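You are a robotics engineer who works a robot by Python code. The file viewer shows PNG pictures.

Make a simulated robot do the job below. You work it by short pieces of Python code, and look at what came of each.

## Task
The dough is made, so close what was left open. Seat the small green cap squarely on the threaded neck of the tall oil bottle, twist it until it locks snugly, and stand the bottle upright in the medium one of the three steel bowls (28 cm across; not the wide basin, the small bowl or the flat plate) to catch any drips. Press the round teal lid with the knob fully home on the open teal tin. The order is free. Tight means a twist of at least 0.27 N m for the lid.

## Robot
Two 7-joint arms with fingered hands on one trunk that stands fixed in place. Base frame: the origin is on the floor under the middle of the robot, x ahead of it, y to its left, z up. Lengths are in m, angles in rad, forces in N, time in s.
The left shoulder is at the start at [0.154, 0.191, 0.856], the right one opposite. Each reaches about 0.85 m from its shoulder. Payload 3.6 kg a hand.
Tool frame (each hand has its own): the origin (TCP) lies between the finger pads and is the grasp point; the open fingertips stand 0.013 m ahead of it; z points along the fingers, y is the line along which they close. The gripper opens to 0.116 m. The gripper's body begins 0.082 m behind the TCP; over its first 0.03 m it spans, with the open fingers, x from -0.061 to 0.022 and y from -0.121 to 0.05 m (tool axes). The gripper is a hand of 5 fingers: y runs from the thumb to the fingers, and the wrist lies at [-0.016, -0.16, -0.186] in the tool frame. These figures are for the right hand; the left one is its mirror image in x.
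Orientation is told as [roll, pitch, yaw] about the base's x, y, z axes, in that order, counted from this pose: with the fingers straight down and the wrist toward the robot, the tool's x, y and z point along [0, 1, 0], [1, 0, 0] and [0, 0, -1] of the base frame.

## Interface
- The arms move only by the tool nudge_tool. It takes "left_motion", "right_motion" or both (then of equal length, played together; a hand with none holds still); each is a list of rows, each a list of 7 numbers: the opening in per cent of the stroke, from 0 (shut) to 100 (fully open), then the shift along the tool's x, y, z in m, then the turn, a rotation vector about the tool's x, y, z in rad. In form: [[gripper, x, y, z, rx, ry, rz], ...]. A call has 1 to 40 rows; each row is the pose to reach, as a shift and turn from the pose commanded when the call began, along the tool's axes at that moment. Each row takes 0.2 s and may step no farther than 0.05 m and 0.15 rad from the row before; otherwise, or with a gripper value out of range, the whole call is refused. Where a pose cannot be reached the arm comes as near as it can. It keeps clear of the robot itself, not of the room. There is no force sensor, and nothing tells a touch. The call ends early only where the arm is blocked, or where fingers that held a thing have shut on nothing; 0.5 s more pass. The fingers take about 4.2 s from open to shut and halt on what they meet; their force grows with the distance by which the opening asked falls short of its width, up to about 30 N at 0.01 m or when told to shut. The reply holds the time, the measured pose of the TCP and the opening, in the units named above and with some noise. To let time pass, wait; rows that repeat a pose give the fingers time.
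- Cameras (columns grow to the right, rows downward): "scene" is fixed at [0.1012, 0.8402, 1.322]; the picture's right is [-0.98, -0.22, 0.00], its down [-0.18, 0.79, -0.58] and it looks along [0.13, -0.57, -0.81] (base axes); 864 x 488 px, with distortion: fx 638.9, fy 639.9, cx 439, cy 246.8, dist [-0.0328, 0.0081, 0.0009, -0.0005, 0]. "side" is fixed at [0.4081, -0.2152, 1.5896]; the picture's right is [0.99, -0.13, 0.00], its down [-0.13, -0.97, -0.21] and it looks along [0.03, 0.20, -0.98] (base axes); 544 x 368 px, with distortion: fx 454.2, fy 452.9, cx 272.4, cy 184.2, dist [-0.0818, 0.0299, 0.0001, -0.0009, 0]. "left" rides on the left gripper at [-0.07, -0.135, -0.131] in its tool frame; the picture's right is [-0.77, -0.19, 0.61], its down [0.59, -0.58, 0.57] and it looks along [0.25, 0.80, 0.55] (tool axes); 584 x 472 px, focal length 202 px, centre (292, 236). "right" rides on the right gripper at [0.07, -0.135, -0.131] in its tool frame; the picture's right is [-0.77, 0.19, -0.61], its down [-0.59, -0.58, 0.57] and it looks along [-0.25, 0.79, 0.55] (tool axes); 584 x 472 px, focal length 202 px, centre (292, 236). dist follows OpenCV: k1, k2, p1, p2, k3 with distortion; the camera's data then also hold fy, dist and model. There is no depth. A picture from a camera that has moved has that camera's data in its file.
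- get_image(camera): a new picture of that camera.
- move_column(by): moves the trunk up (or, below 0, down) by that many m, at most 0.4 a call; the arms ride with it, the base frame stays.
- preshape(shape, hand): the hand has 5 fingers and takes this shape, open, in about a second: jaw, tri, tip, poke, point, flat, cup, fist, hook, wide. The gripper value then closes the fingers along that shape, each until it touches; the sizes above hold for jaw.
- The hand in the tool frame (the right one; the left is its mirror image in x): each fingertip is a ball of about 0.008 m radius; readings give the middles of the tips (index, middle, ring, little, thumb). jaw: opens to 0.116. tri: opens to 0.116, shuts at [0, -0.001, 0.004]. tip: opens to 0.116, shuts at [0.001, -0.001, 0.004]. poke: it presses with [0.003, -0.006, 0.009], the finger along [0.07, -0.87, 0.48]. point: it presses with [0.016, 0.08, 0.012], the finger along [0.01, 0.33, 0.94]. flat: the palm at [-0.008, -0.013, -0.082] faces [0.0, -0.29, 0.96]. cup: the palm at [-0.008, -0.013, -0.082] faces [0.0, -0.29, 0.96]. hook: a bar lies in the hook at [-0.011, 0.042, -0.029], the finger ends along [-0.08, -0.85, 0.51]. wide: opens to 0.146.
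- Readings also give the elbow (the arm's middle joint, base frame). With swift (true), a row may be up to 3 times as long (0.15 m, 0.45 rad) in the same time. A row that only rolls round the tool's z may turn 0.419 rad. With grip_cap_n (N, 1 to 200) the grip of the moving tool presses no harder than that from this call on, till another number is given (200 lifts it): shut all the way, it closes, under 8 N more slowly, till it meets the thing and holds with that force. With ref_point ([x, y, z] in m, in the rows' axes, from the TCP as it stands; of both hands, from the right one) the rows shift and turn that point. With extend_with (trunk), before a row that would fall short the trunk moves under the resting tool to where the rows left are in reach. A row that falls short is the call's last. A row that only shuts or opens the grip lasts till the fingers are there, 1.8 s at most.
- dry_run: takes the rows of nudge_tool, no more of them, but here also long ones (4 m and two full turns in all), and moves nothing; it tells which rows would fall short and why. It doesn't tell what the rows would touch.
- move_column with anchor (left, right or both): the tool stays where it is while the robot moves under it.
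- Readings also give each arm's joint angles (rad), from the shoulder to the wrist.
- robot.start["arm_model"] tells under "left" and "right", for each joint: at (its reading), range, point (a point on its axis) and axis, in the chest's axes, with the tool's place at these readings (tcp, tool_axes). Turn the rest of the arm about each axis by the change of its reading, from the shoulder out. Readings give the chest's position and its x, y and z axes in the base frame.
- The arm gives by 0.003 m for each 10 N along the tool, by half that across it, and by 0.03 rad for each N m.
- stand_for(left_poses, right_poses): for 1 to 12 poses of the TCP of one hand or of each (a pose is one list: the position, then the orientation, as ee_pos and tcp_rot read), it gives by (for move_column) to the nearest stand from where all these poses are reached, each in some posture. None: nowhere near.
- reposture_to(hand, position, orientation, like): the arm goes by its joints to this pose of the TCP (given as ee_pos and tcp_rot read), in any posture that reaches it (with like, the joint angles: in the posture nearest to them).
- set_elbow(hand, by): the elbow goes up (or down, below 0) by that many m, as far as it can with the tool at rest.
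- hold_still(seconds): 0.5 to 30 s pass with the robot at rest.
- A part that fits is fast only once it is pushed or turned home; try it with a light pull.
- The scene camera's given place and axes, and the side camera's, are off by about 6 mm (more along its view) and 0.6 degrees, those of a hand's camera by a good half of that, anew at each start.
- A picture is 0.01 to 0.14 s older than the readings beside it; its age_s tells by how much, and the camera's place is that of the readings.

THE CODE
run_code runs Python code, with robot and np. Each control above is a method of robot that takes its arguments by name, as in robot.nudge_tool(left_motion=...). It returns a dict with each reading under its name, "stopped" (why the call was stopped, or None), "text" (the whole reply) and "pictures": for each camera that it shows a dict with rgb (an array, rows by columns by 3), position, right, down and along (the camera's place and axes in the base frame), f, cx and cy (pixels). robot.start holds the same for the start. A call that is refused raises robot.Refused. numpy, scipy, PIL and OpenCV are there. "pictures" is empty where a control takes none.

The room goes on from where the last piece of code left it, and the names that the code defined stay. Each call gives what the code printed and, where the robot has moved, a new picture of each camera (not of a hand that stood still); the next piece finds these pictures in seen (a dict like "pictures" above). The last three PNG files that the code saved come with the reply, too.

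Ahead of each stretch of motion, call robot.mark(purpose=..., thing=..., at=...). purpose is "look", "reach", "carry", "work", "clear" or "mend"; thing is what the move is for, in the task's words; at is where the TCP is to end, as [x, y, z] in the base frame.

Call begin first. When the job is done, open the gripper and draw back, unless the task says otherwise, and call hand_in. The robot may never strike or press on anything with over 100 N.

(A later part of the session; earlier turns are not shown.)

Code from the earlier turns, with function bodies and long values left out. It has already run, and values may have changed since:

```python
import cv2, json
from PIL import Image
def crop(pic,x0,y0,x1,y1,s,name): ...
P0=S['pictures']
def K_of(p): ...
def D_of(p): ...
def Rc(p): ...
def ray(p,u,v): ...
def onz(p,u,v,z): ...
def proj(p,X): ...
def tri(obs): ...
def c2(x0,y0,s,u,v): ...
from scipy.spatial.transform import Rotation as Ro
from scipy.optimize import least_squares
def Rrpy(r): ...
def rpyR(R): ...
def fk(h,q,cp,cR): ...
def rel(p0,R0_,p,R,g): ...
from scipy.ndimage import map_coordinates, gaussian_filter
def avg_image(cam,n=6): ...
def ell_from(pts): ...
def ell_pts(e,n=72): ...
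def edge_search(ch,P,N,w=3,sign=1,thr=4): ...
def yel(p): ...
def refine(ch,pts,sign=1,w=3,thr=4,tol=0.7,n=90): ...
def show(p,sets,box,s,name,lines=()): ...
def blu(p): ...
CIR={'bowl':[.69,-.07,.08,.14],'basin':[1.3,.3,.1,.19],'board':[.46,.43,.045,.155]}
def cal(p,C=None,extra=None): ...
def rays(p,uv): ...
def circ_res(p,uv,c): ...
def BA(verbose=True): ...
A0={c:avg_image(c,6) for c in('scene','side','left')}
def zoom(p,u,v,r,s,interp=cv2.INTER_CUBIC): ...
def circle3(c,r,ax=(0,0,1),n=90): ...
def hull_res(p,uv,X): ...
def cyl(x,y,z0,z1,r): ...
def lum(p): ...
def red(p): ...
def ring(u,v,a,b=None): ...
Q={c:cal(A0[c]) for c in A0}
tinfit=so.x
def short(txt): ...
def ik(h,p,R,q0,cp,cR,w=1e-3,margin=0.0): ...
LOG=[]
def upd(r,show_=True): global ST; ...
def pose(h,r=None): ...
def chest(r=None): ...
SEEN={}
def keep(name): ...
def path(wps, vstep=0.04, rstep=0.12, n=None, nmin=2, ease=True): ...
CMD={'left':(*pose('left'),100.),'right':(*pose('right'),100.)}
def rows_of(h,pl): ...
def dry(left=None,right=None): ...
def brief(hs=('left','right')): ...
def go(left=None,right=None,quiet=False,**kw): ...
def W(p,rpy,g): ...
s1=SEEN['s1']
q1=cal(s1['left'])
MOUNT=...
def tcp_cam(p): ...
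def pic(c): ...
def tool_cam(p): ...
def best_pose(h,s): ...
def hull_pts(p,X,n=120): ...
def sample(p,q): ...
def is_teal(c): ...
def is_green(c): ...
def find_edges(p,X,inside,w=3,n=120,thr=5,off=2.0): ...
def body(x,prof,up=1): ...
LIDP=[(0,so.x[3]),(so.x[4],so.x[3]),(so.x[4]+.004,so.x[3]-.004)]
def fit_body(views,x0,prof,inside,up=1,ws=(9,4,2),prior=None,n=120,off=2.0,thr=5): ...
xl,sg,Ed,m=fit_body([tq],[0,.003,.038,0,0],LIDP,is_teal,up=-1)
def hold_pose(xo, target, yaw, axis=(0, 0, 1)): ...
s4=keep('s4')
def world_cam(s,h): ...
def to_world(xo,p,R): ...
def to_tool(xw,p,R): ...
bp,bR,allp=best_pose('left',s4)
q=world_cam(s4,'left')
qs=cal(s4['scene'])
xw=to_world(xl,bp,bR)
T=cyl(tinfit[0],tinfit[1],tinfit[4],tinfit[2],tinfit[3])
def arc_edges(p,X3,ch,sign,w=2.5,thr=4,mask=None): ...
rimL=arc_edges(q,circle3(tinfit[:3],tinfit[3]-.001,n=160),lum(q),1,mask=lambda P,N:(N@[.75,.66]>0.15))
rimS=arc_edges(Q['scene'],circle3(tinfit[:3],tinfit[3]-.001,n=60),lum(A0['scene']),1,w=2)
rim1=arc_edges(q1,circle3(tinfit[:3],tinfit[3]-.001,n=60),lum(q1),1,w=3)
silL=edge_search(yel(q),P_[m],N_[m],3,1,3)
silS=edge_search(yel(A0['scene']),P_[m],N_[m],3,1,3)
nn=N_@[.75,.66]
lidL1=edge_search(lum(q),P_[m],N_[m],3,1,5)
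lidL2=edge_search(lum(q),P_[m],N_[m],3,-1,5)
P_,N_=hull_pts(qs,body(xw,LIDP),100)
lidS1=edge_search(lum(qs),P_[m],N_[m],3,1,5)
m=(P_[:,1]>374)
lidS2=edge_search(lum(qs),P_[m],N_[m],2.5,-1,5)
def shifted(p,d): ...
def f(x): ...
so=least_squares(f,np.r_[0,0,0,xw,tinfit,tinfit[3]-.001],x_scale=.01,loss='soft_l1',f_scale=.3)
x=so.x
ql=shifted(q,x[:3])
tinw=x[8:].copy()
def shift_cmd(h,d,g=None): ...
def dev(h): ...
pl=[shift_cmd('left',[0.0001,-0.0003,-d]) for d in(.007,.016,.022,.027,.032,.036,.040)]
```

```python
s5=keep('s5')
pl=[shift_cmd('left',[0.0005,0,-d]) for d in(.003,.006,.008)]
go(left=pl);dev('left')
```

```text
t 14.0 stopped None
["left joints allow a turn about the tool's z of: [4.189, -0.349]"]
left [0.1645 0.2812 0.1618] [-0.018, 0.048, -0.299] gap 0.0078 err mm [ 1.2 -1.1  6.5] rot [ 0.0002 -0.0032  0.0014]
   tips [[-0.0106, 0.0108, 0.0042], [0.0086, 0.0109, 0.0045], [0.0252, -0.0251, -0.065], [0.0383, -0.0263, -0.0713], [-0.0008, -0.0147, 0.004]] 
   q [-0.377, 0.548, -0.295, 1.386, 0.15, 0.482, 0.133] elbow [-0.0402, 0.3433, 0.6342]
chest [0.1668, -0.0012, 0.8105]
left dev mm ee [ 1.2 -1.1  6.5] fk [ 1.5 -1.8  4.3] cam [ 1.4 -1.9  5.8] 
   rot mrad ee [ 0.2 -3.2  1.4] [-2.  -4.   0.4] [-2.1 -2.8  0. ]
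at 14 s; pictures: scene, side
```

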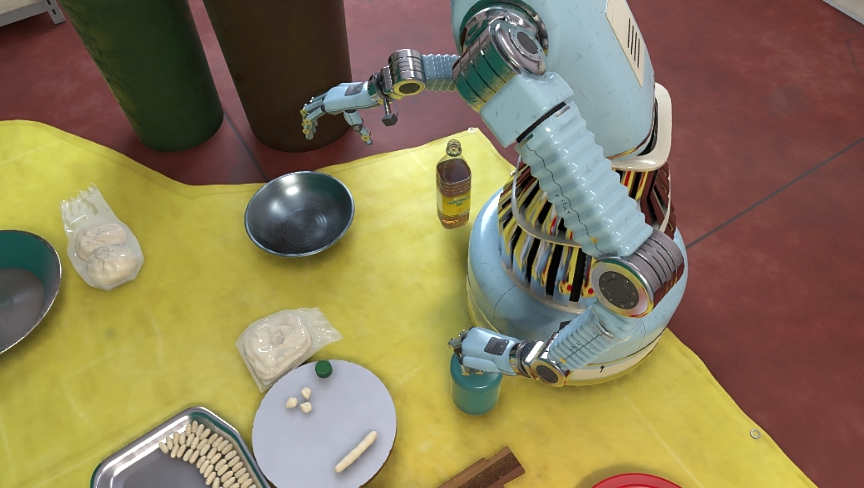

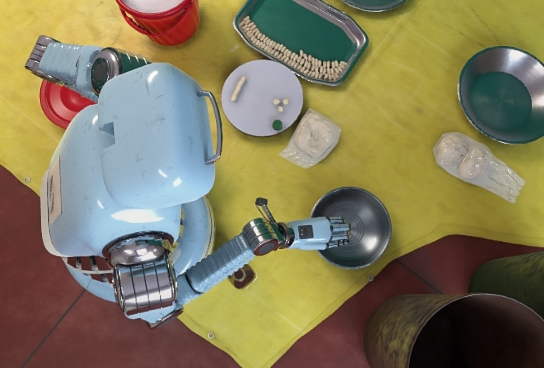

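```python
def snap(name,cams=('scene','side','left','right')):
    SEEN[name]={c:pic(c) for c in cams}; SEEN[name]['ST']=LOG[-1]; return SEEN[name]
s6=snap('s6')
def lid_on_tin(s,name=None,z0=.124):
    q=world_cam(s,'left'); q=shifted(q,np.array([0,.0009,-.0033])); qs=cal(s['scene'])
    x=np.r_[0,0,0,tinw[0],tinw[1],z0,0,0]
    for w in(3,1.5):
        ql=shifted(q,x[:3]); T=cyl(x[3],x[4],tinw[4],tinw[2],tinw[3]); L=body(x[3:8],LIDP); c=proj(ql,L).mean(0)
        d=proj(ql,[x[3],x[4],0])[0]-c; d/=np.linalg.norm(d)
        P_,N_=hull_pts(ql,T,120); m=hull_res(ql,P_,L)>4; silL=edge_search(yel(q),P_[m],N_[m],w,1,3)
        P_,N_=hull_pts(ql,L,140); nn=N_@d
        m=(nn<-.1)&~((P_[:,0]<305)&(P_[:,1]<295)); l1=edge_search(lum(q),P_[m],N_[m],w,1,5)
        m=(nn>.35); l2=edge_search(lum(q),P_[m],N_[m],w,-1,2)
        P_,N_=hull_pts(qs,T,80); m=(P_[:,1]>385); silS=edge_search(yel(qs),P_[m],N_[m],w,1,3)
        P_,N_=hull_pts(qs,L,100); m=(P_[:,1]>358)&(P_[:,1]<376)&((P_[:,0]<460)|(P_[:,1]>370)); lS=edge_search(lum(qs),P_[m],N_[m],w,1,5)
        def f(x):
            ql=shifted(q,x[:3]); T=cyl(x[3],x[4],tinw[4],tinw[2],tinw[3]); L=body(x[3:8],LIDP)
            return np.concatenate([x[:3]/.003,hull_res(ql,np.vstack([l1,l2]),L),hull_res(ql,silL,T),hull_res(qs,silS,T),hull_res(qs,lS,L)])
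        so=least_squares(f,x,x_scale=.01,loss='soft_l1',f_scale=.3); x=so.x
    print('shift',x[:3],'lid',x[3:],'overlap',tinw[2]-x[5],np.median(abs(so.fun)))
    return show(q,[np.vstack([l1,l2,silL])],(255,225,415,380),5,name)
Image.fromarray(np.hstack([lid_on_tin(s5),lid_on_tin(s6)])).save('a.png')
```

```text
shift [ 0.0011  0.0002 -0.0003] lid [0.1652 0.2817 0.1213 0.0123 0.0088] overlap 0.015927402396164345 0.16779677278222493
shift [ 0.0012  0.0008 -0.0011] lid [0.1659 0.2818 0.1199 0.0222 0.0096] overlap 0.017305167913436365 0.21439736500792606
at 14 s; pictures: a.png
```

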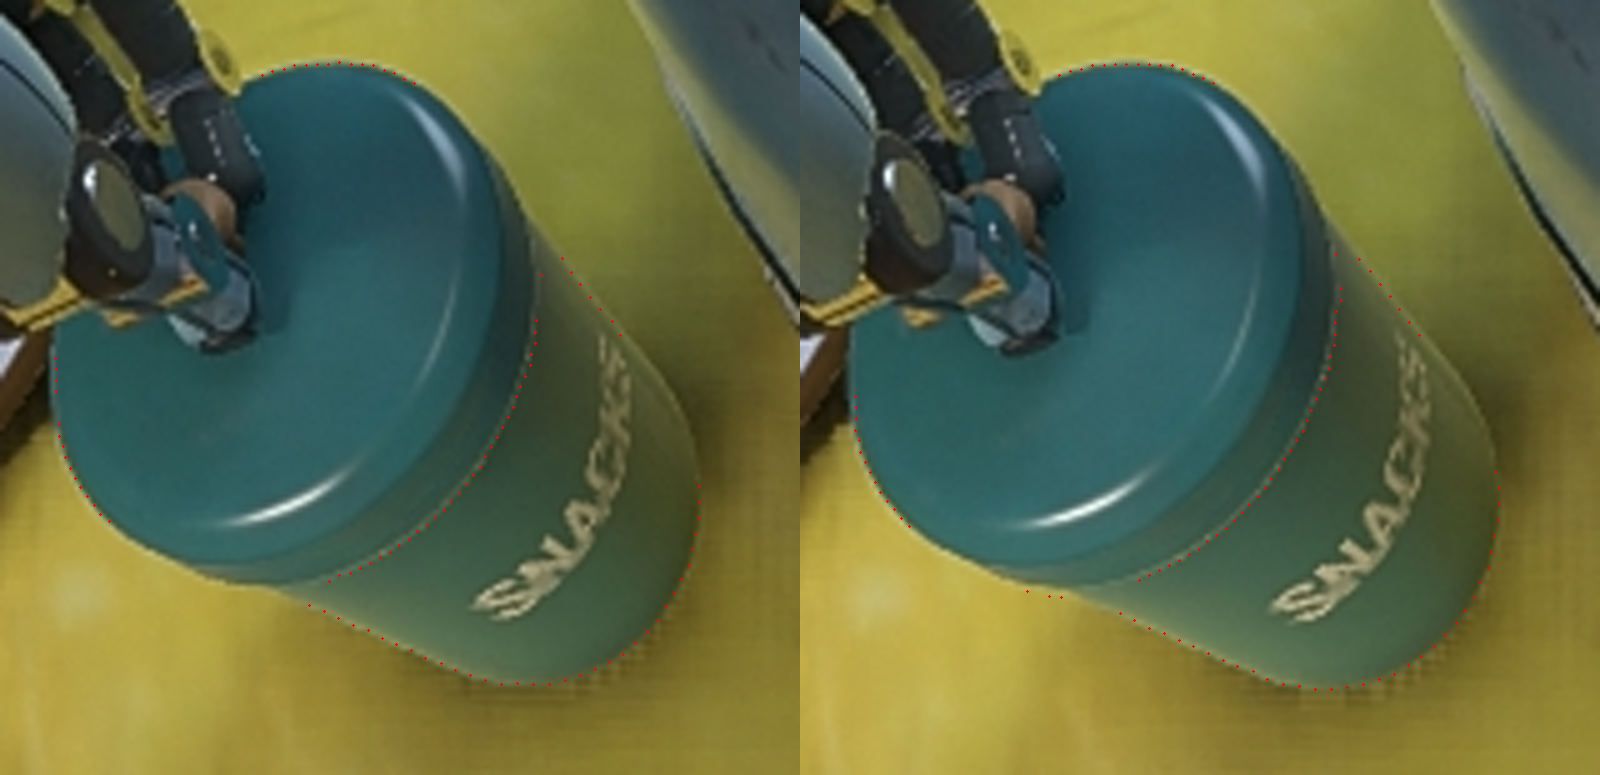

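```python
pl=[shift_cmd('left',[0,0,-d]) for d in(.003,.005)]
go(left=pl);dev('left')
s7=snap('s7'); lid_on_tin(s7,'a.png');
```

```text
t 14.6 stopped None
["left joints allow a turn about the tool's z of: [4.189, -0.349]"]
left [0.1647 0.2811 0.1617] [-0.02, 0.05, -0.299] gap 0.0078 err mm [ 1.4 -1.2 11.4] rot [-0.0011 -0.0007  0.0015]
   tips [[-0.0106, 0.0108, 0.0042], [0.0086, 0.0109, 0.0045], [0.0252, -0.0251, -0.065], [0.0383, -0.0263, -0.0713], [-0.0008, -0.0147, 0.004]] 
   q [-0.375, 0.55, -0.297, 1.386, 0.15, 0.478, 0.136] elbow [-0.0377, 0.3444, 0.6338]
chest [0.1666, -0.0016, 0.8106]
left dev mm ee [ 1.4 -1.2 11.4] fk [ 1.6 -2.   8.9] cam [ 1.5 -0.5 11.2] 
   rot mrad ee [-1.1 -0.7  1.5] [-2.6 -0.7 -0.3] [-1.9  1.4  0.3]
shift [ 0.0011  0.0004 -0.0005] lid [0.1659 0.2819 0.1206 0.0218 0.0121] overlap 0.016634000586688152 0.19585280688181683
at 15 s; pictures: scene, side, a.png
```

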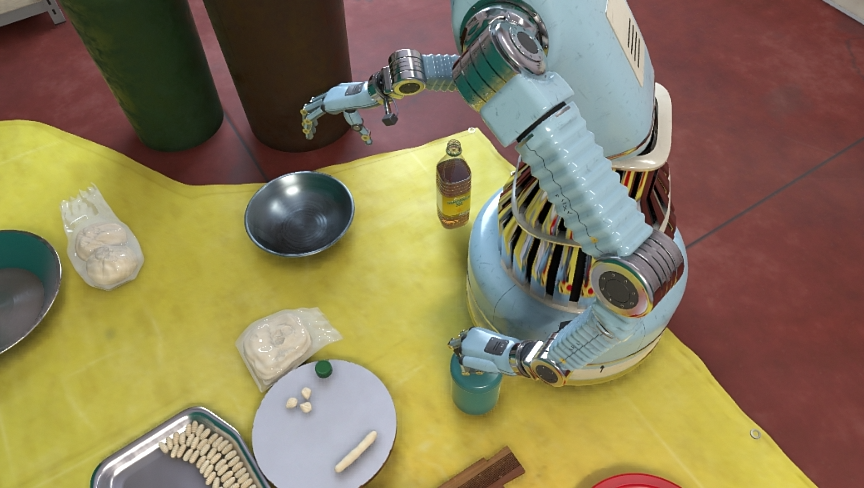

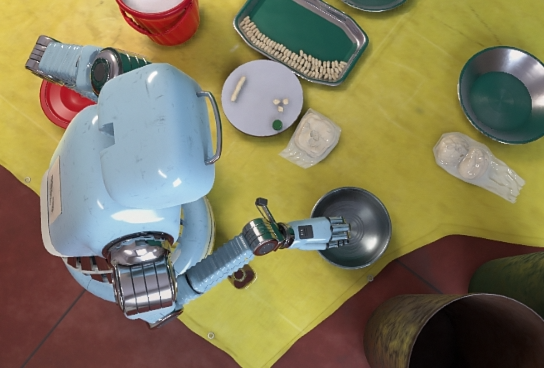

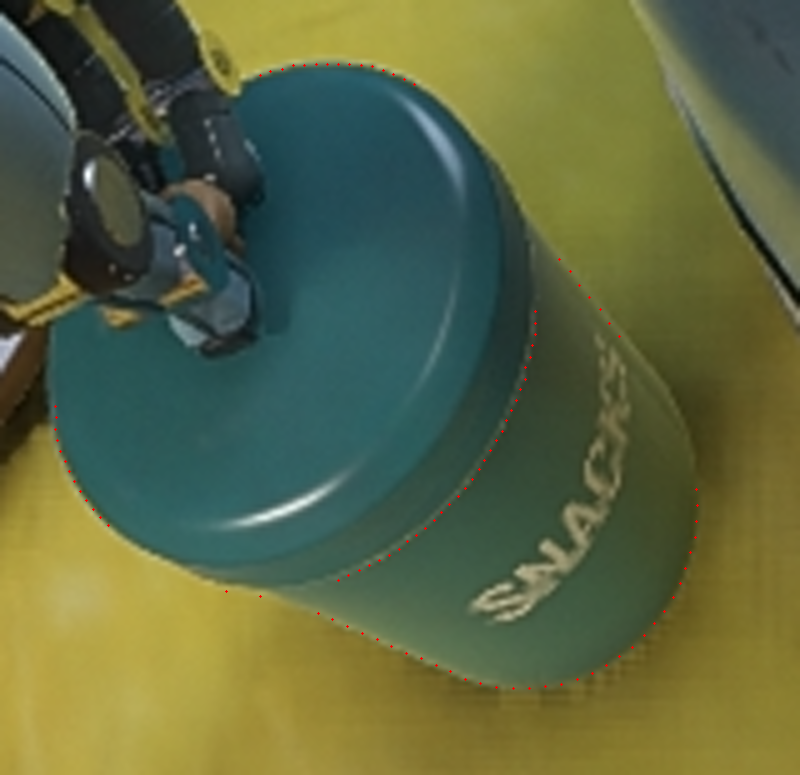

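```python
robot.mark(purpose='work',thing='round teal lid on the teal tin (light pull)',at=[0.164,0.282,0.167])
pl=[shift_cmd('left',[0,0,d]) for d in(.006,.012,.015,.018)]
go(left=pl);dev('left')
s8=snap('s8')
def track(a,b,box,m=8):
    x0,y0,x1,y1=box; A=lum(a).astype(np.float32);B=lum(b).astype(np.float32); s=6
    t=cv2.resize(A[y0:y1,x0:x1],None,fx=s,fy=s,interpolation=cv2.INTER_CUBIC); I=cv2.resize(B[y0-m:y1+m,x0-m:x1+m],None,fx=s,fy=s,interpolation=cv2.INTER_CUBIC)
    r=cv2.matchTemplate(I,t,cv2.TM_CCOEFF_NORMED); j,i=np.unravel_index(r.argmax(),r.shape); return round(i/s-m,2),round(j/s-m,2),round(float(r.max()),2)
for a,b in((s5,s7),(s7,s8)):
    print('text',track(a['left'],b['left'],(348,325,378,353)),'lid',track(a['left'],b['left'],(310,232,345,250)),'scene tin foot',track(a['scene'],b['scene'],(450,395,502,420)))
Image.fromarray(np.hstack([show(s['left'],[],(255,225,415,380),5,None) for s in(s7,s8)])).save('a.png')
```

```text
t 15.7 stopped None
["left joints allow a turn about the tool's z of: [4.189, -0.349]"]
left [0.165  0.2815 0.1669] [-0.02, 0.052, -0.299] gap 0.0079 err mm [ 1.7 -0.8 -1.4] rot [-0.0005  0.0012  0.0015]
   tips [[-0.0106, 0.0108, 0.0042], [0.0086, 0.0109, 0.0045], [0.0252, -0.0251, -0.065], [0.0383, -0.0263, -0.0713], [-0.0008, -0.0147, 0.004]] 
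   q [-0.396, 0.555, -0.288, 1.417, 0.152, 0.466, 0.133] elbow [-0.0423, 0.3468, 0.6394]
chest [0.1676, -0.0012, 0.8111]
left dev mm ee [ 1.7 -0.8 -1.4] fk [ 1.3 -1.5 -2.9] cam [ 1.2 -1.6 -2.9] 
   rot mrad ee [-0.5  1.2  1.5] [-1.2  0.8  1. ] [ 1.4  0.2 -1.1]
text (np.float64(-0.5), np.float64(0.5), 0.97) lid (np.float64(-0.5), np.float64(0.0), 1.0) scene tin foot (np.float64(-0.17), np.float64(0.0), 1.0)
text (np.float64(2.5), np.float64(0.33), 0.95) lid (np.float64(0.17), np.float64(-0.17), 1.0) scene tin foot (np.float64(0.0), np.float64(0.0), 1.0)
at 16 s; pictures: scene, left, side, a.png
```

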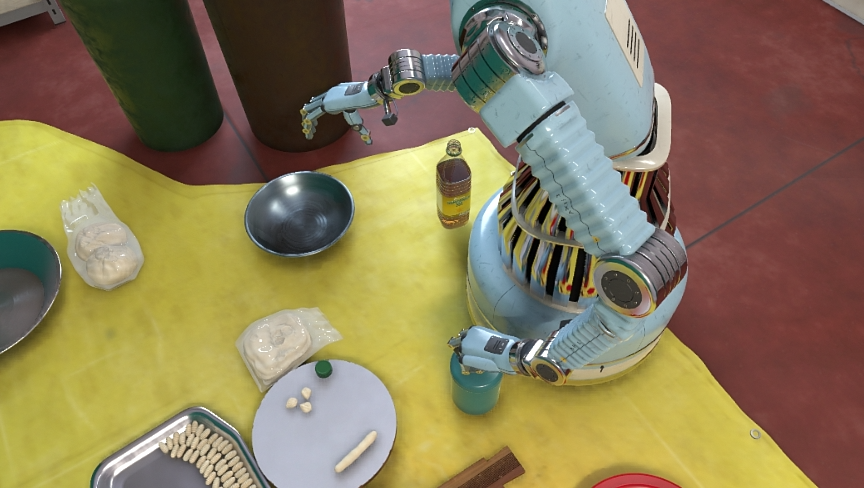

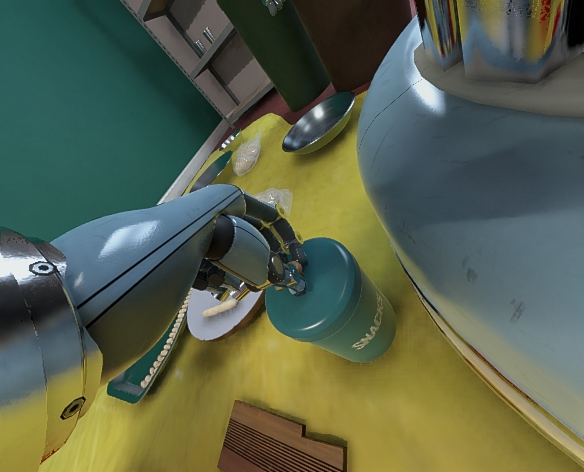

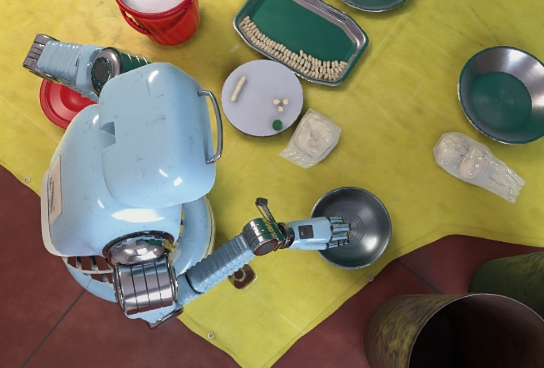

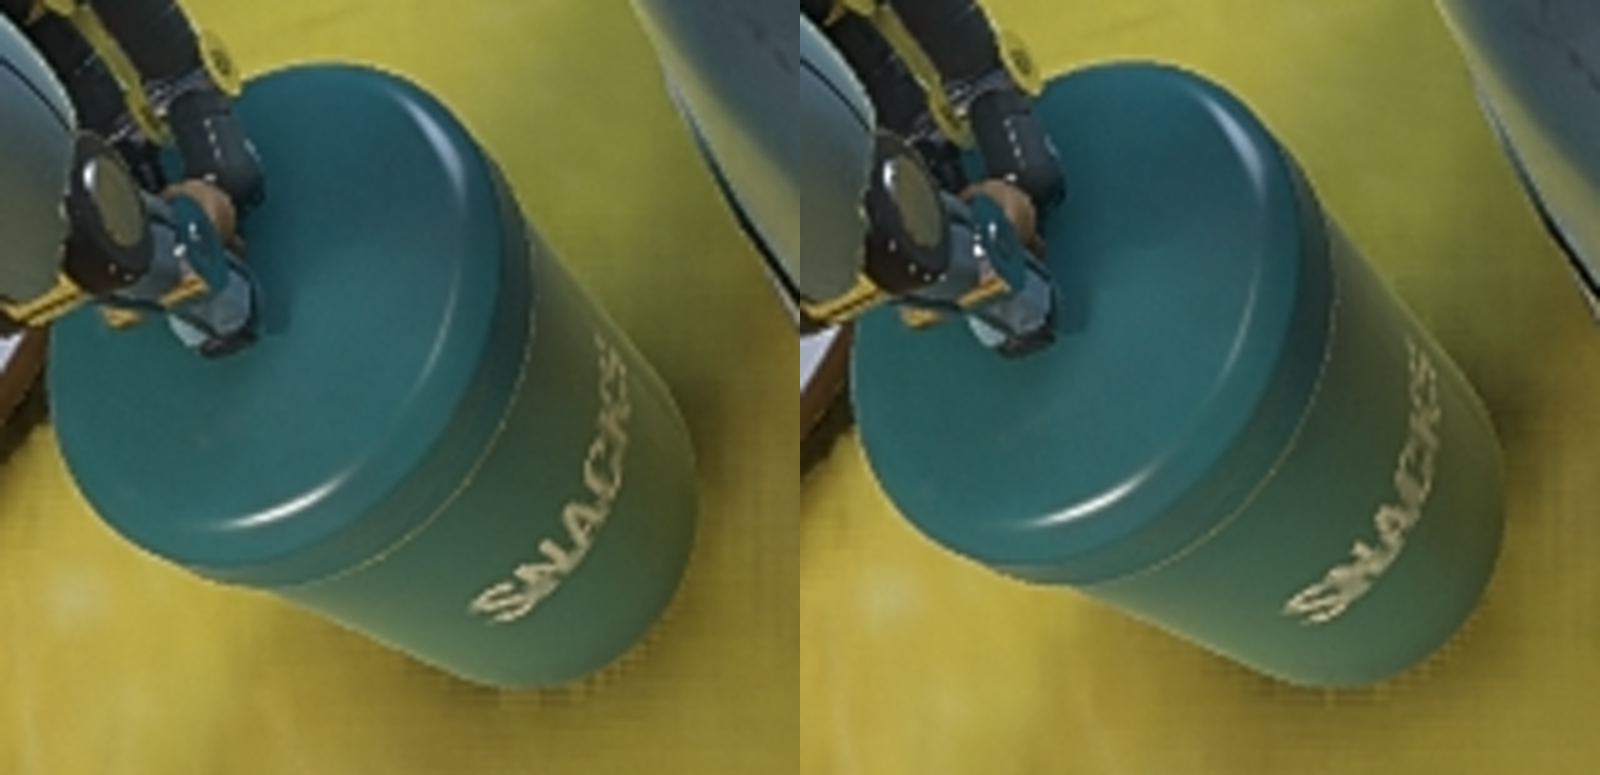

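```python
def ecc(a,b,box):
    x0,y0,x1,y1=box
    A=gaussian_filter(a['rgb'].astype(float),(.8,.8,0));B=gaussian_filter(b['rgb'].astype(float),(.8,.8,0))
    yy,xx=np.mgrid[y0:y1,x0:x1]; t=A[y0:y1,x0:x1].reshape(-1,3); t=(t-t.mean(0))/t.std()
    d0=track(a,b,box)[:2]
    def f(d):
        v=np.stack([map_coordinates(B[...,i],[yy.ravel()+d[1],xx.ravel()+d[0]],order=1) for i in range(3)],1)
        v=v-v.mean(0); g=(v*t).sum(0)/(v*v).sum(0); return (v*g-t).ravel()
    return np.round(least_squares(f,np.array(d0)+.013,diff_step=None).x,2)
for n,s in(('s1',s1),('s4',s4),('s5',s5),('s6',s6),('s7',s7),('s8',s8)):
    print(n,'tin foot',ecc(P0['scene'],s['scene'],(448,395,504,420)),'ref',ecc(P0['scene'],s['scene'],(330,425,380,475)))
for n,s in(('s5',s5),('s6',s6),('s8',s8)):
    print(n,'text',ecc(s7['left'],s['left'],(348,328,378,353)),'lid',ecc(s7['left'],s['left'],(310,232,350,255)),'board',ecc(s7['left'],s['left'],(285,410,350,450)))
q1=cal(s1['left'])
a=show(s1['left'],[proj(q1,circle3([tinw[0],tinw[1],.004],.051))],(410,380,560,472),6,'a.png')
show(A0['scene'],[proj(Q['scene'],circle3([tinw[0],tinw[1],.004],.051))],(440,330,515,425),8,'b.png');
```

```text
s1 tin foot [-0.11 -0.02] ref [0. 0.]
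s4 tin foot [-0.07 -0.02] ref [0. 0.]
s5 tin foot [0.   0.01] ref [0. 0.]
s6 tin foot [-0.11 -0.03] ref [-0.  0.]
s7 tin foot [-0.14 -0.01] ref [0. 0.]
s8 tin foot [-0.15 -0.08] ref [0. 0.]
s5 text [ 0.45 -0.53] lid [ 0.34 -0.  ] board [ 0.8  -1.23]
s6 text [ 0.14 -0.  ] lid [0.05 0.01] board [0.17 0.13]
s8 text [2.39 0.37] lid [ 0.11 -0.21] board [ 3.13 -1.21]
at 16 s; pictures: a.png, b.png
```

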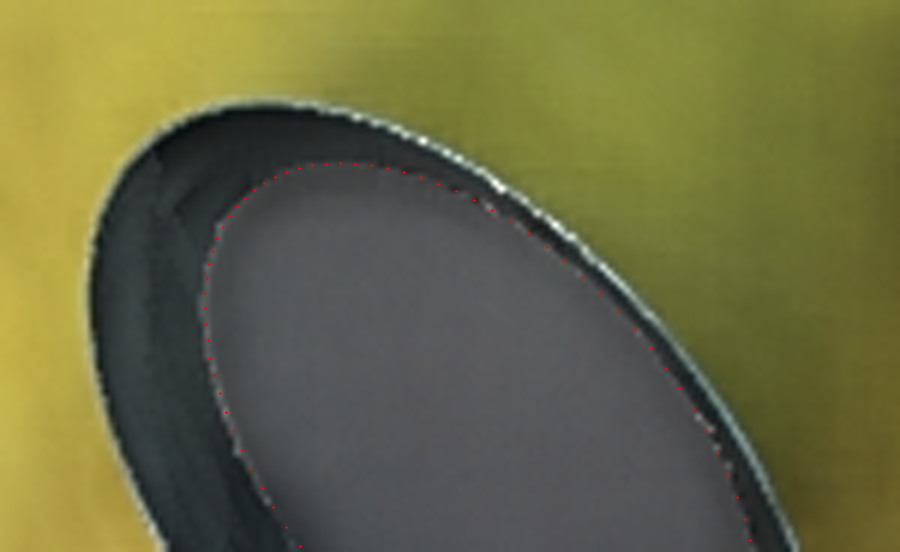

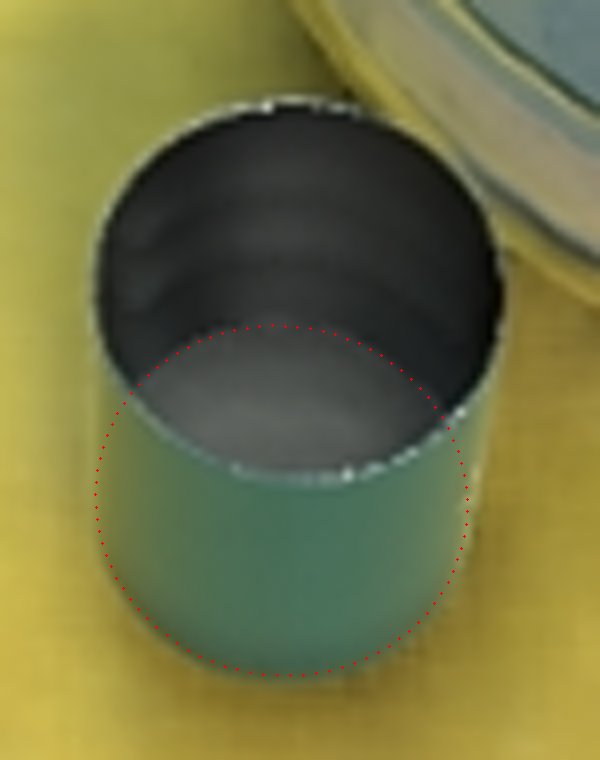

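```python
z8=CMD['left'][0][2]
robot.mark(purpose='mend',thing='round teal lid: lift clear after the pull freed it',at=[0.164,0.282,0.190])
go(left=[shift_cmd('left',[0,0,d]) for d in(.006,.017,.023)]);dev('left')
s9=snap('s9')
print('lid',ecc(s4['left'],s9['left'],(310,232,350,255)),ecc(s4['left'],s9['left'],(262,300,300,340)),'tin foot',ecc(P0['scene'],s9['scene'],(448,395,504,420)))
Image.fromarray(np.hstack([show(s['left'],[],(255,225,415,380),5,None) for s in(s4,s9)])).save('a.png')
Image.fromarray(np.hstack([show(s['scene'],[],(440,330,515,425),8,None) for s in(s4,s9)])).save('b.png')
```

```text
t 16.7 stopped None
["left joints allow a turn about the tool's z of: [4.189, -0.349]"]
left [0.1626 0.2809 0.1897] [-0.02, 0.052, -0.303] gap 0.0079 err mm [-0.7 -1.4 -1.6] rot [-0.0005  0.0012 -0.0025]
   tips [[-0.0106, 0.0108, 0.0042], [0.0086, 0.0109, 0.0045], [0.0252, -0.0251, -0.065], [0.0383, -0.0263, -0.0713], [-0.0008, -0.0147, 0.004]] 
   q [-0.468, 0.579, -0.265, 1.532, 0.157, 0.422, 0.129] elbow [-0.0499, 0.3498, 0.6621]
chest [0.1675, -0.0011, 0.8111]
left dev mm ee [-0.7 -1.4 -1.6] fk [ 0.2 -1.8 -2.1] cam [ 1.  -2.1  0.1] 
   rot mrad ee [-0.5  1.2 -2.5] [ 0.2  2.7 -0.5] [-2.2  0.2 -1.5]
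lid [-0.07 -0.21] [-2.27 -2.41] tin foot [-0.17 -0.08]
at 17 s; pictures: scene, left, side, a.png, b.png
```

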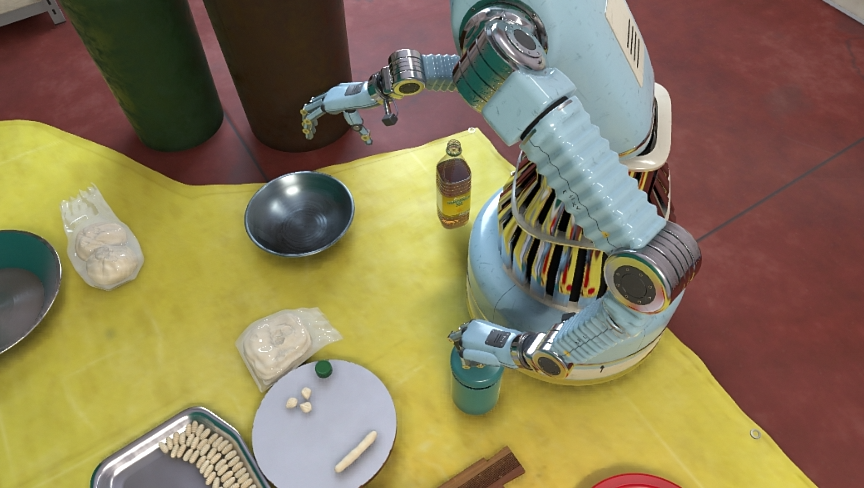

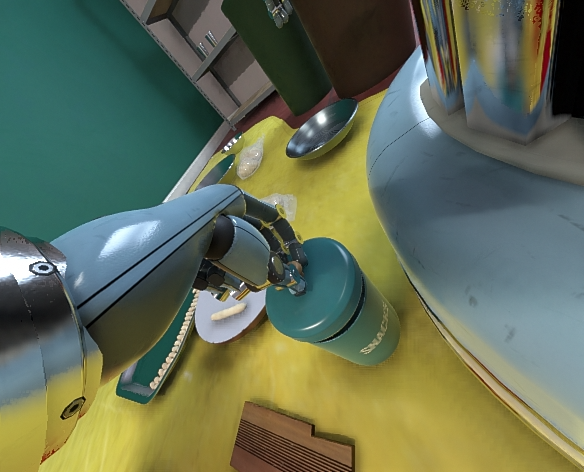

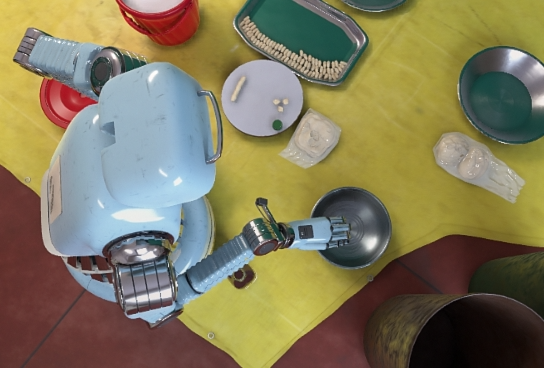

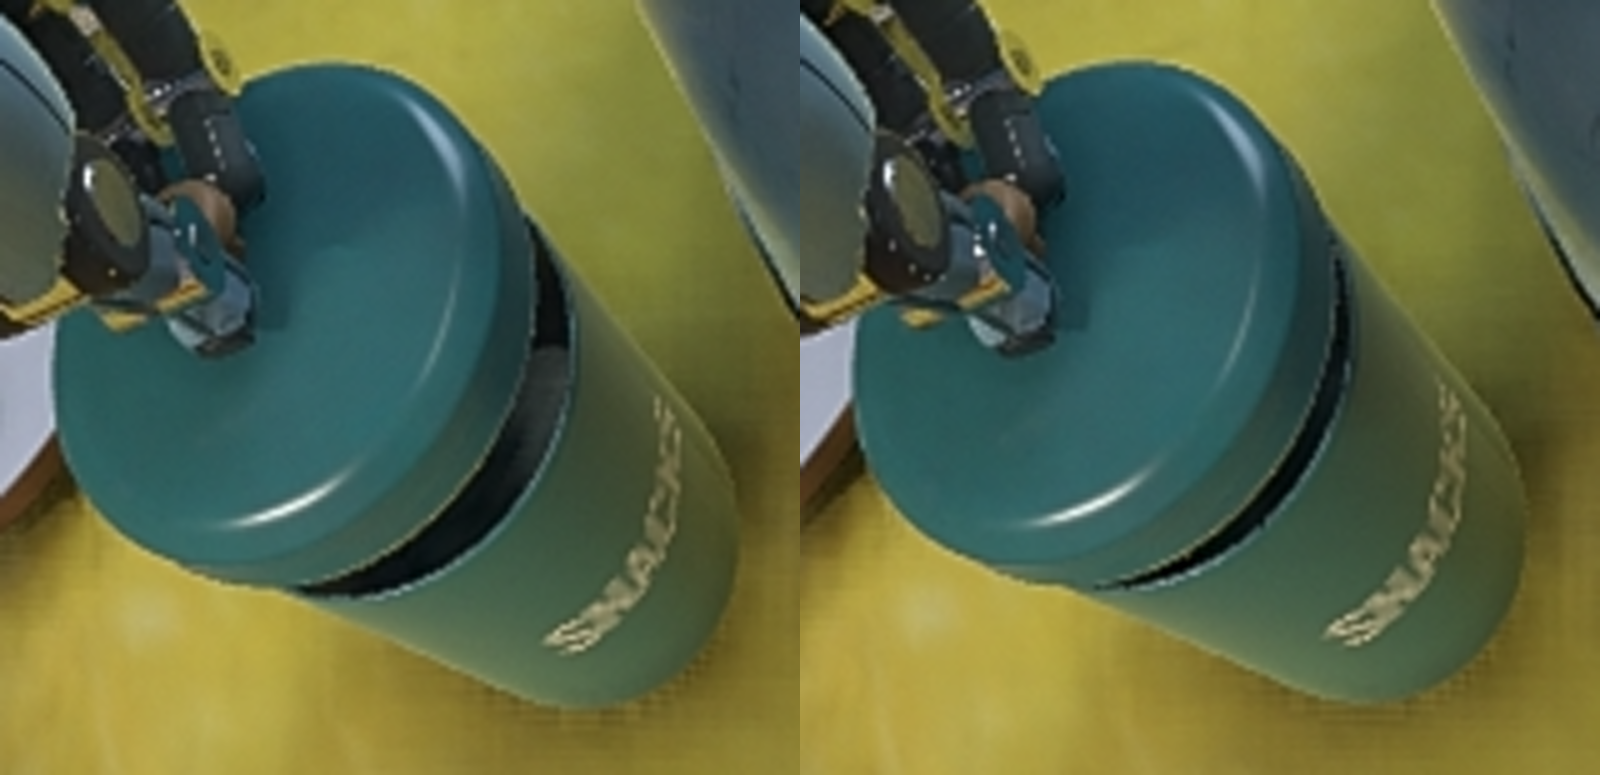

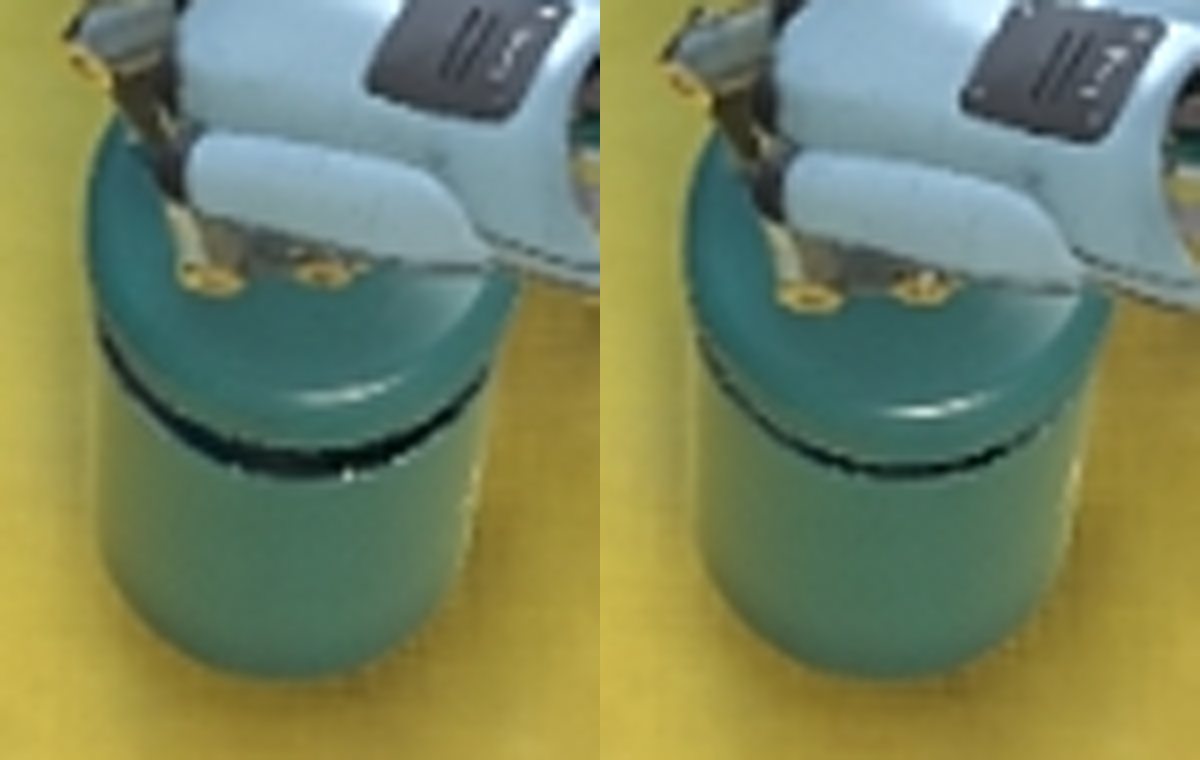

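```python
def vo(sa,sb,h,maskfn,depthfn,name=None):
    qa=world_cam(sa,h); qb=world_cam(sb,h)
    def g(p):
        x=lum(p); x=(x-gaussian_filter(x,10))/(gaussian_filter(x,10)+15); return np.clip(128+200*x,0,255).astype(np.uint8)
    A,B=g(qa),g(qb); M=maskfn(qa)
    pts=cv2.goodFeaturesToTrack(A,400,0.02,5,mask=M,blockSize=5)[:,0]
    X=depthfn(qa,pts); ok=np.isfinite(X).all(1); pts=pts[ok];X=X[ok]
    g0=proj(qb,X).astype(np.float32)
    p2,st,_=cv2.calcOpticalFlowPyrLK(A,B,pts.astype(np.float32),g0.copy(),winSize=(13,13),maxLevel=1,flags=cv2.OPTFLOW_USE_INITIAL_FLOW)
    ok=(st[:,0]==1)&(np.linalg.norm(p2-g0,axis=1)<5); X=X[ok];p2=p2[ok];pts=pts[ok]
    pa,Ra,_=best_pose(h,sa); t,Rm=MOUNT[h]
    def f(x):
        R=Ro.from_rotvec(x[3:]).as_matrix()@Ra; q=dict(sb[h]); q['position']=pa+x[:3]+R@t; q['right'],q['down'],q['along']=(R@Rm).T
        return (proj(cal(q),X)-p2).ravel()
    pb,Rb,_=best_pose(h,sb)
    so=least_squares(f,np.r_[pb-pa,Ro.from_matrix(Rb@Ra.T).as_rotvec()],x_scale=.01,loss='cauchy',f_scale=.2)
    sg=np.sqrt(np.diag(np.linalg.inv(so.jac.T@so.jac)))*np.median(abs(so.fun))*1.5
    if name: show(qa,[pts],(0,0,584,472),2,name)
    return so.x,sg,len(X)
def mask_tin(q):
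    M=np.full((472,584),255,np.uint8)
    cv2.fillPoly(M,[np.array([(0,215),(220,172),(260,185),(320,225),(372,270),(360,320),(320,352),(260,335),(250,305),(200,310),(110,390),(90,472),(0,472)])],0)
    cv2.fillPoly(M,[np.array([(395,0),(584,0),(584,472),(545,472),(400,300),(345,170),(365,90)])],0)
    return M
def depth_tin(q,pts):
    o,d=rays(q,pts); X=[]
    for dd in d:
        t=(0.01-o[2])/dd[2] if dd[2]<-0.05 else 9
        x=o+dd*t
        if t>1.4: x=o+dd*min(t,1.6)
        xb=o+dd*(0.042-o[2])/dd[2]
        if np.linalg.norm(xb[:2]-CIR['board'][:2])<.16: x=xb
        a=dd[:2]@dd[:2];b=(o[:2]-tinw[:2])@dd[:2];c=np.sum((o[:2]-tinw[:2])**2)-.0525**2
        if b*b-a*c>0:
            xt=o+dd*(-b-np.sqrt(b*b-a*c))/a
            if 0<xt[2]<.137: x=xt
        X.append(x)
    return np.array(X)
cz={'s4':.2033,'s5':.1633,'s6':.1553,'s7':.1503,'s8':.1683,'s9':.1913}
for n in('s4','s5','s6','s8','s9'):
    x,sg,k=vo(s7,SEEN[n],'left',mask_tin,depth_tin,'a.png'); print(n,np.round(x*1e3,2),np.round(sg[:3]*1e3,2),k,'cmd-rise',round((cz[n]-x[2])*1e3,2))
```

```text
s4 [-1.01  0.75 41.38  1.63 -2.09 -1.32] [0.56 0.76 1.56] 144 cmd-rise 161.92
s5 [-0.92  0.43  1.9   0.84 -0.62 -1.36] [0.04 0.06 0.1 ] 169 cmd-rise 161.4
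s6 [-0.03  0.04  0.13  0.64 -1.54 -0.69] [0.02 0.03 0.06] 177 cmd-rise 155.17
s8 [ 0.01  0.68  5.72  2.69  2.84 -0.97] [0.05 0.08 0.15] 178 cmd-rise 162.58
s9 [ 0.95 -1.14 29.58  7.1   8.3   0.25] [0.25 0.62 1.45] 161 cmd-rise 161.72
at 17 s; pictures: a.png
```

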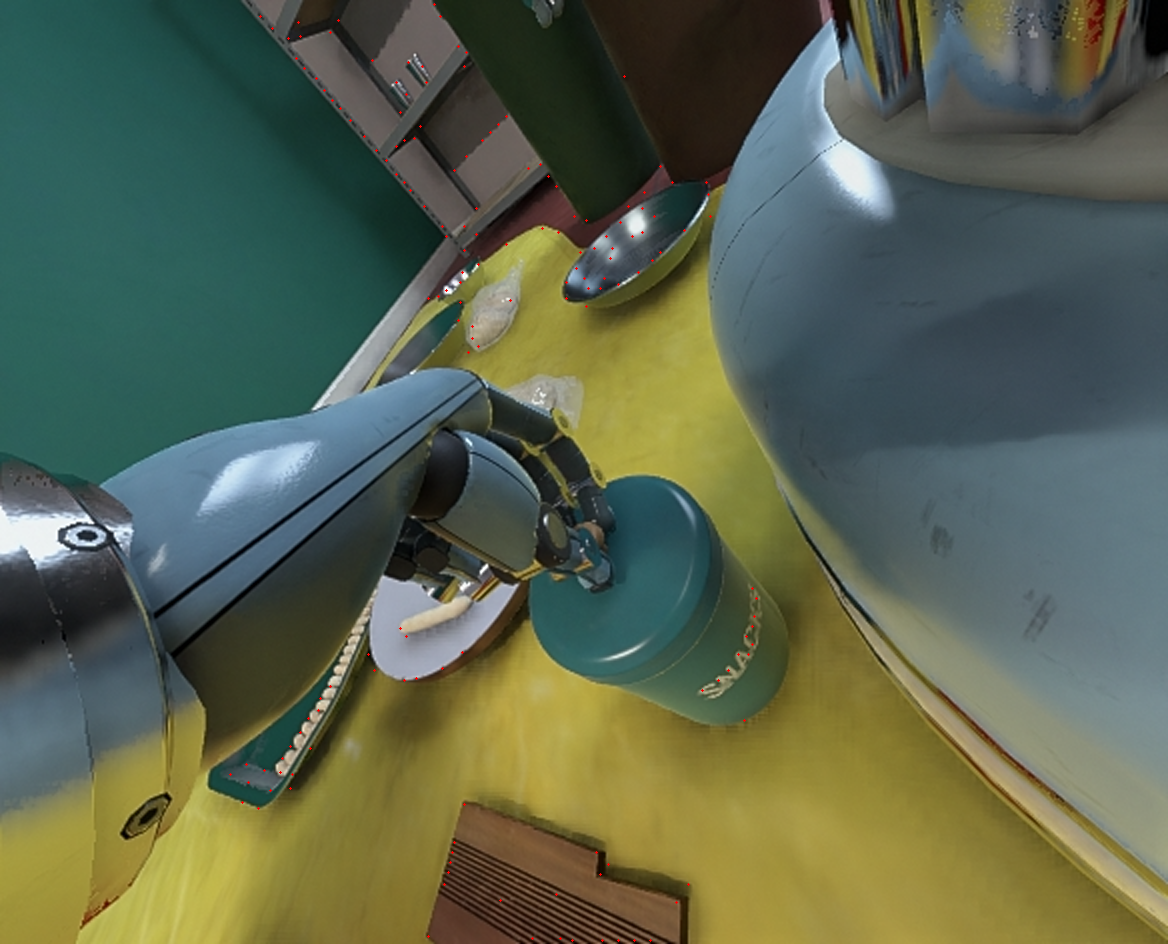

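```python
def atz(h,z,dxy=(0,0),g=None):
    p,R,g0=CMD[h]; return (np.array([p[0]+dxy[0],p[1]+dxy[1],z]),R,g0 if g is None else float(g))
robot.mark(purpose='work',thing='round teal lid on the teal tin',at=[0.164,0.282,0.161])
go(left=[atz('left',z,(0.0003,0.0003)) for z in(.186,.179,.172,.166,.162,.158,.154,.150)]);dev('left')
s10=snap('s10')
x,sg,k=vo(s7,s10,'left',mask_tin,depth_tin); print(np.round(x*1e3,2),np.round(sg[:3]*1e3,2))
print('text',ecc(s7['left'],s10['left'],(348,328,378,353)),'lid',ecc(s7['left'],s10['left'],(310,232,350,255)),'tin foot',ecc(P0['scene'],s10['scene'],(448,395,504,420)))
```

```text
t 18.6 stopped None
["left joints allow a turn about the tool's z of: [4.189, -0.349]"]
left [0.1656 0.28   0.1614] [-0.021, 0.052, -0.303] gap 0.008 err mm [ 2.  -2.6 11.4] rot [-0.0014  0.0015 -0.0024]
   tips [[-0.01, 0.011, 0.0036], [0.0086, 0.0109, 0.0045], [0.0252, -0.0251, -0.065], [0.0383, -0.0263, -0.0713], [-0.0008, -0.0147, 0.004]] 
   q [-0.374, 0.552, -0.297, 1.386, 0.148, 0.476, 0.138] elbow [-0.0375, 0.3417, 0.6321]
chest [0.1655, -0.0018, 0.8107]
left dev mm ee [ 2.  -2.6 11.4] fk [ 0.5 -1.7  9. ] cam [ 2.  -2.4 11.2] 
   rot mrad ee [-1.4  1.5 -2.4] [-1.4  0.5 -2.3] [-1.9 -1.3 -3.4]
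[ 0.33 -0.   -0.15  0.95  1.1  -1.15] [0.05 0.1  0.12]
text [-0.14 -0.19] lid [-0.16 -0.08] tin foot [-0.34 -0.05]
at 19 s; pictures: scene, left, side
```

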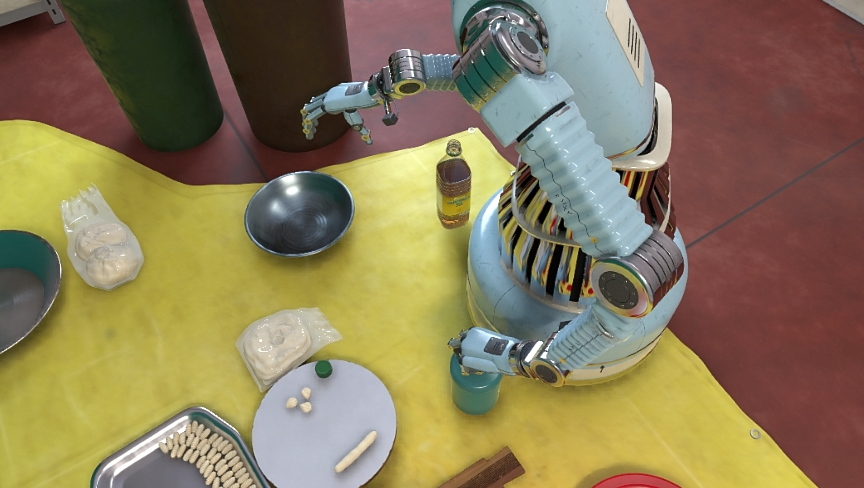

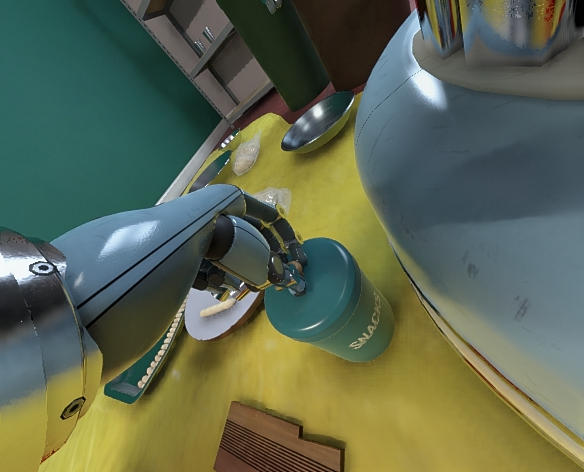

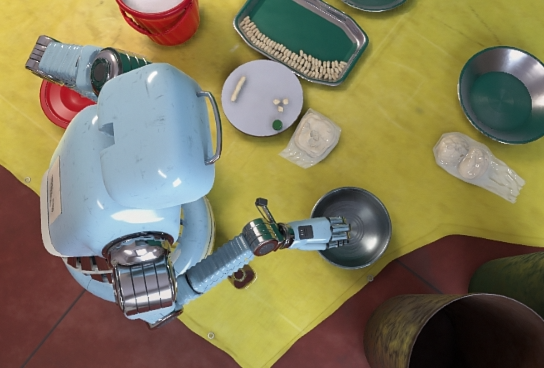

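```python
robot.mark(purpose='work',thing='round teal lid on the teal tin (light pull)',at=[0.164,0.282,0.163])
go(left=[atz('left',z) for z in(.156,.161,.163,.1642)]);dev('left')
s11=snap('s11')
x,sg,k=vo(s10,s11,'left',mask_tin,depth_tin); print(np.round(x*1e3,2),np.round(sg[:3]*1e3,2))
print('text',ecc(s10['left'],s11['left'],(348,328,378,353)),'lid',ecc(s10['left'],s11['left'],(310,232,350,255)),'board',ecc(s10['left'],s11['left'],(265,410,345,460)),'tin foot',ecc(s10['scene'],s11['scene'],(448,395,504,420)))
```

```text
t 19.7 stopped None
["left joints allow a turn about the tool's z of: [4.189, -0.349]"]
left [0.1657 0.2814 0.1628] [-0.019, 0.049, -0.3] gap 0.0079 err mm [ 2.1 -1.2 -1.4] rot [-0.0004 -0.002   0.0005]
   tips [[-0.0097, 0.011, 0.0039], [0.0086, 0.0109, 0.0045], [0.0252, -0.0251, -0.065], [0.0383, -0.0263, -0.0713], [-0.0008, -0.0147, 0.004]] 
   q [-0.384, 0.55, -0.29, 1.4, 0.148, 0.473, 0.133] elbow [-0.0395, 0.3466, 0.6375]
chest [0.1666, -0.0005, 0.8106]
left dev mm ee [ 2.1 -1.2 -1.4] fk [ 1.4 -1.4 -2.6] cam [ 1.3 -1.5 -1.5] 
   rot mrad ee [-0.4 -2.   0.5] [-0.1 -2.5 -1. ] [-0.5 -2.7 -2.9]
[-0.18 -0.02  2.5   1.91 -0.4   0.67] [0.05 0.08 0.1 ]
text [0.64 0.49] lid [ 0.21 -0.07] board [ 1.34 -0.68] tin foot [-0.05  0.29]
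at 20 s; pictures: scene, side
```

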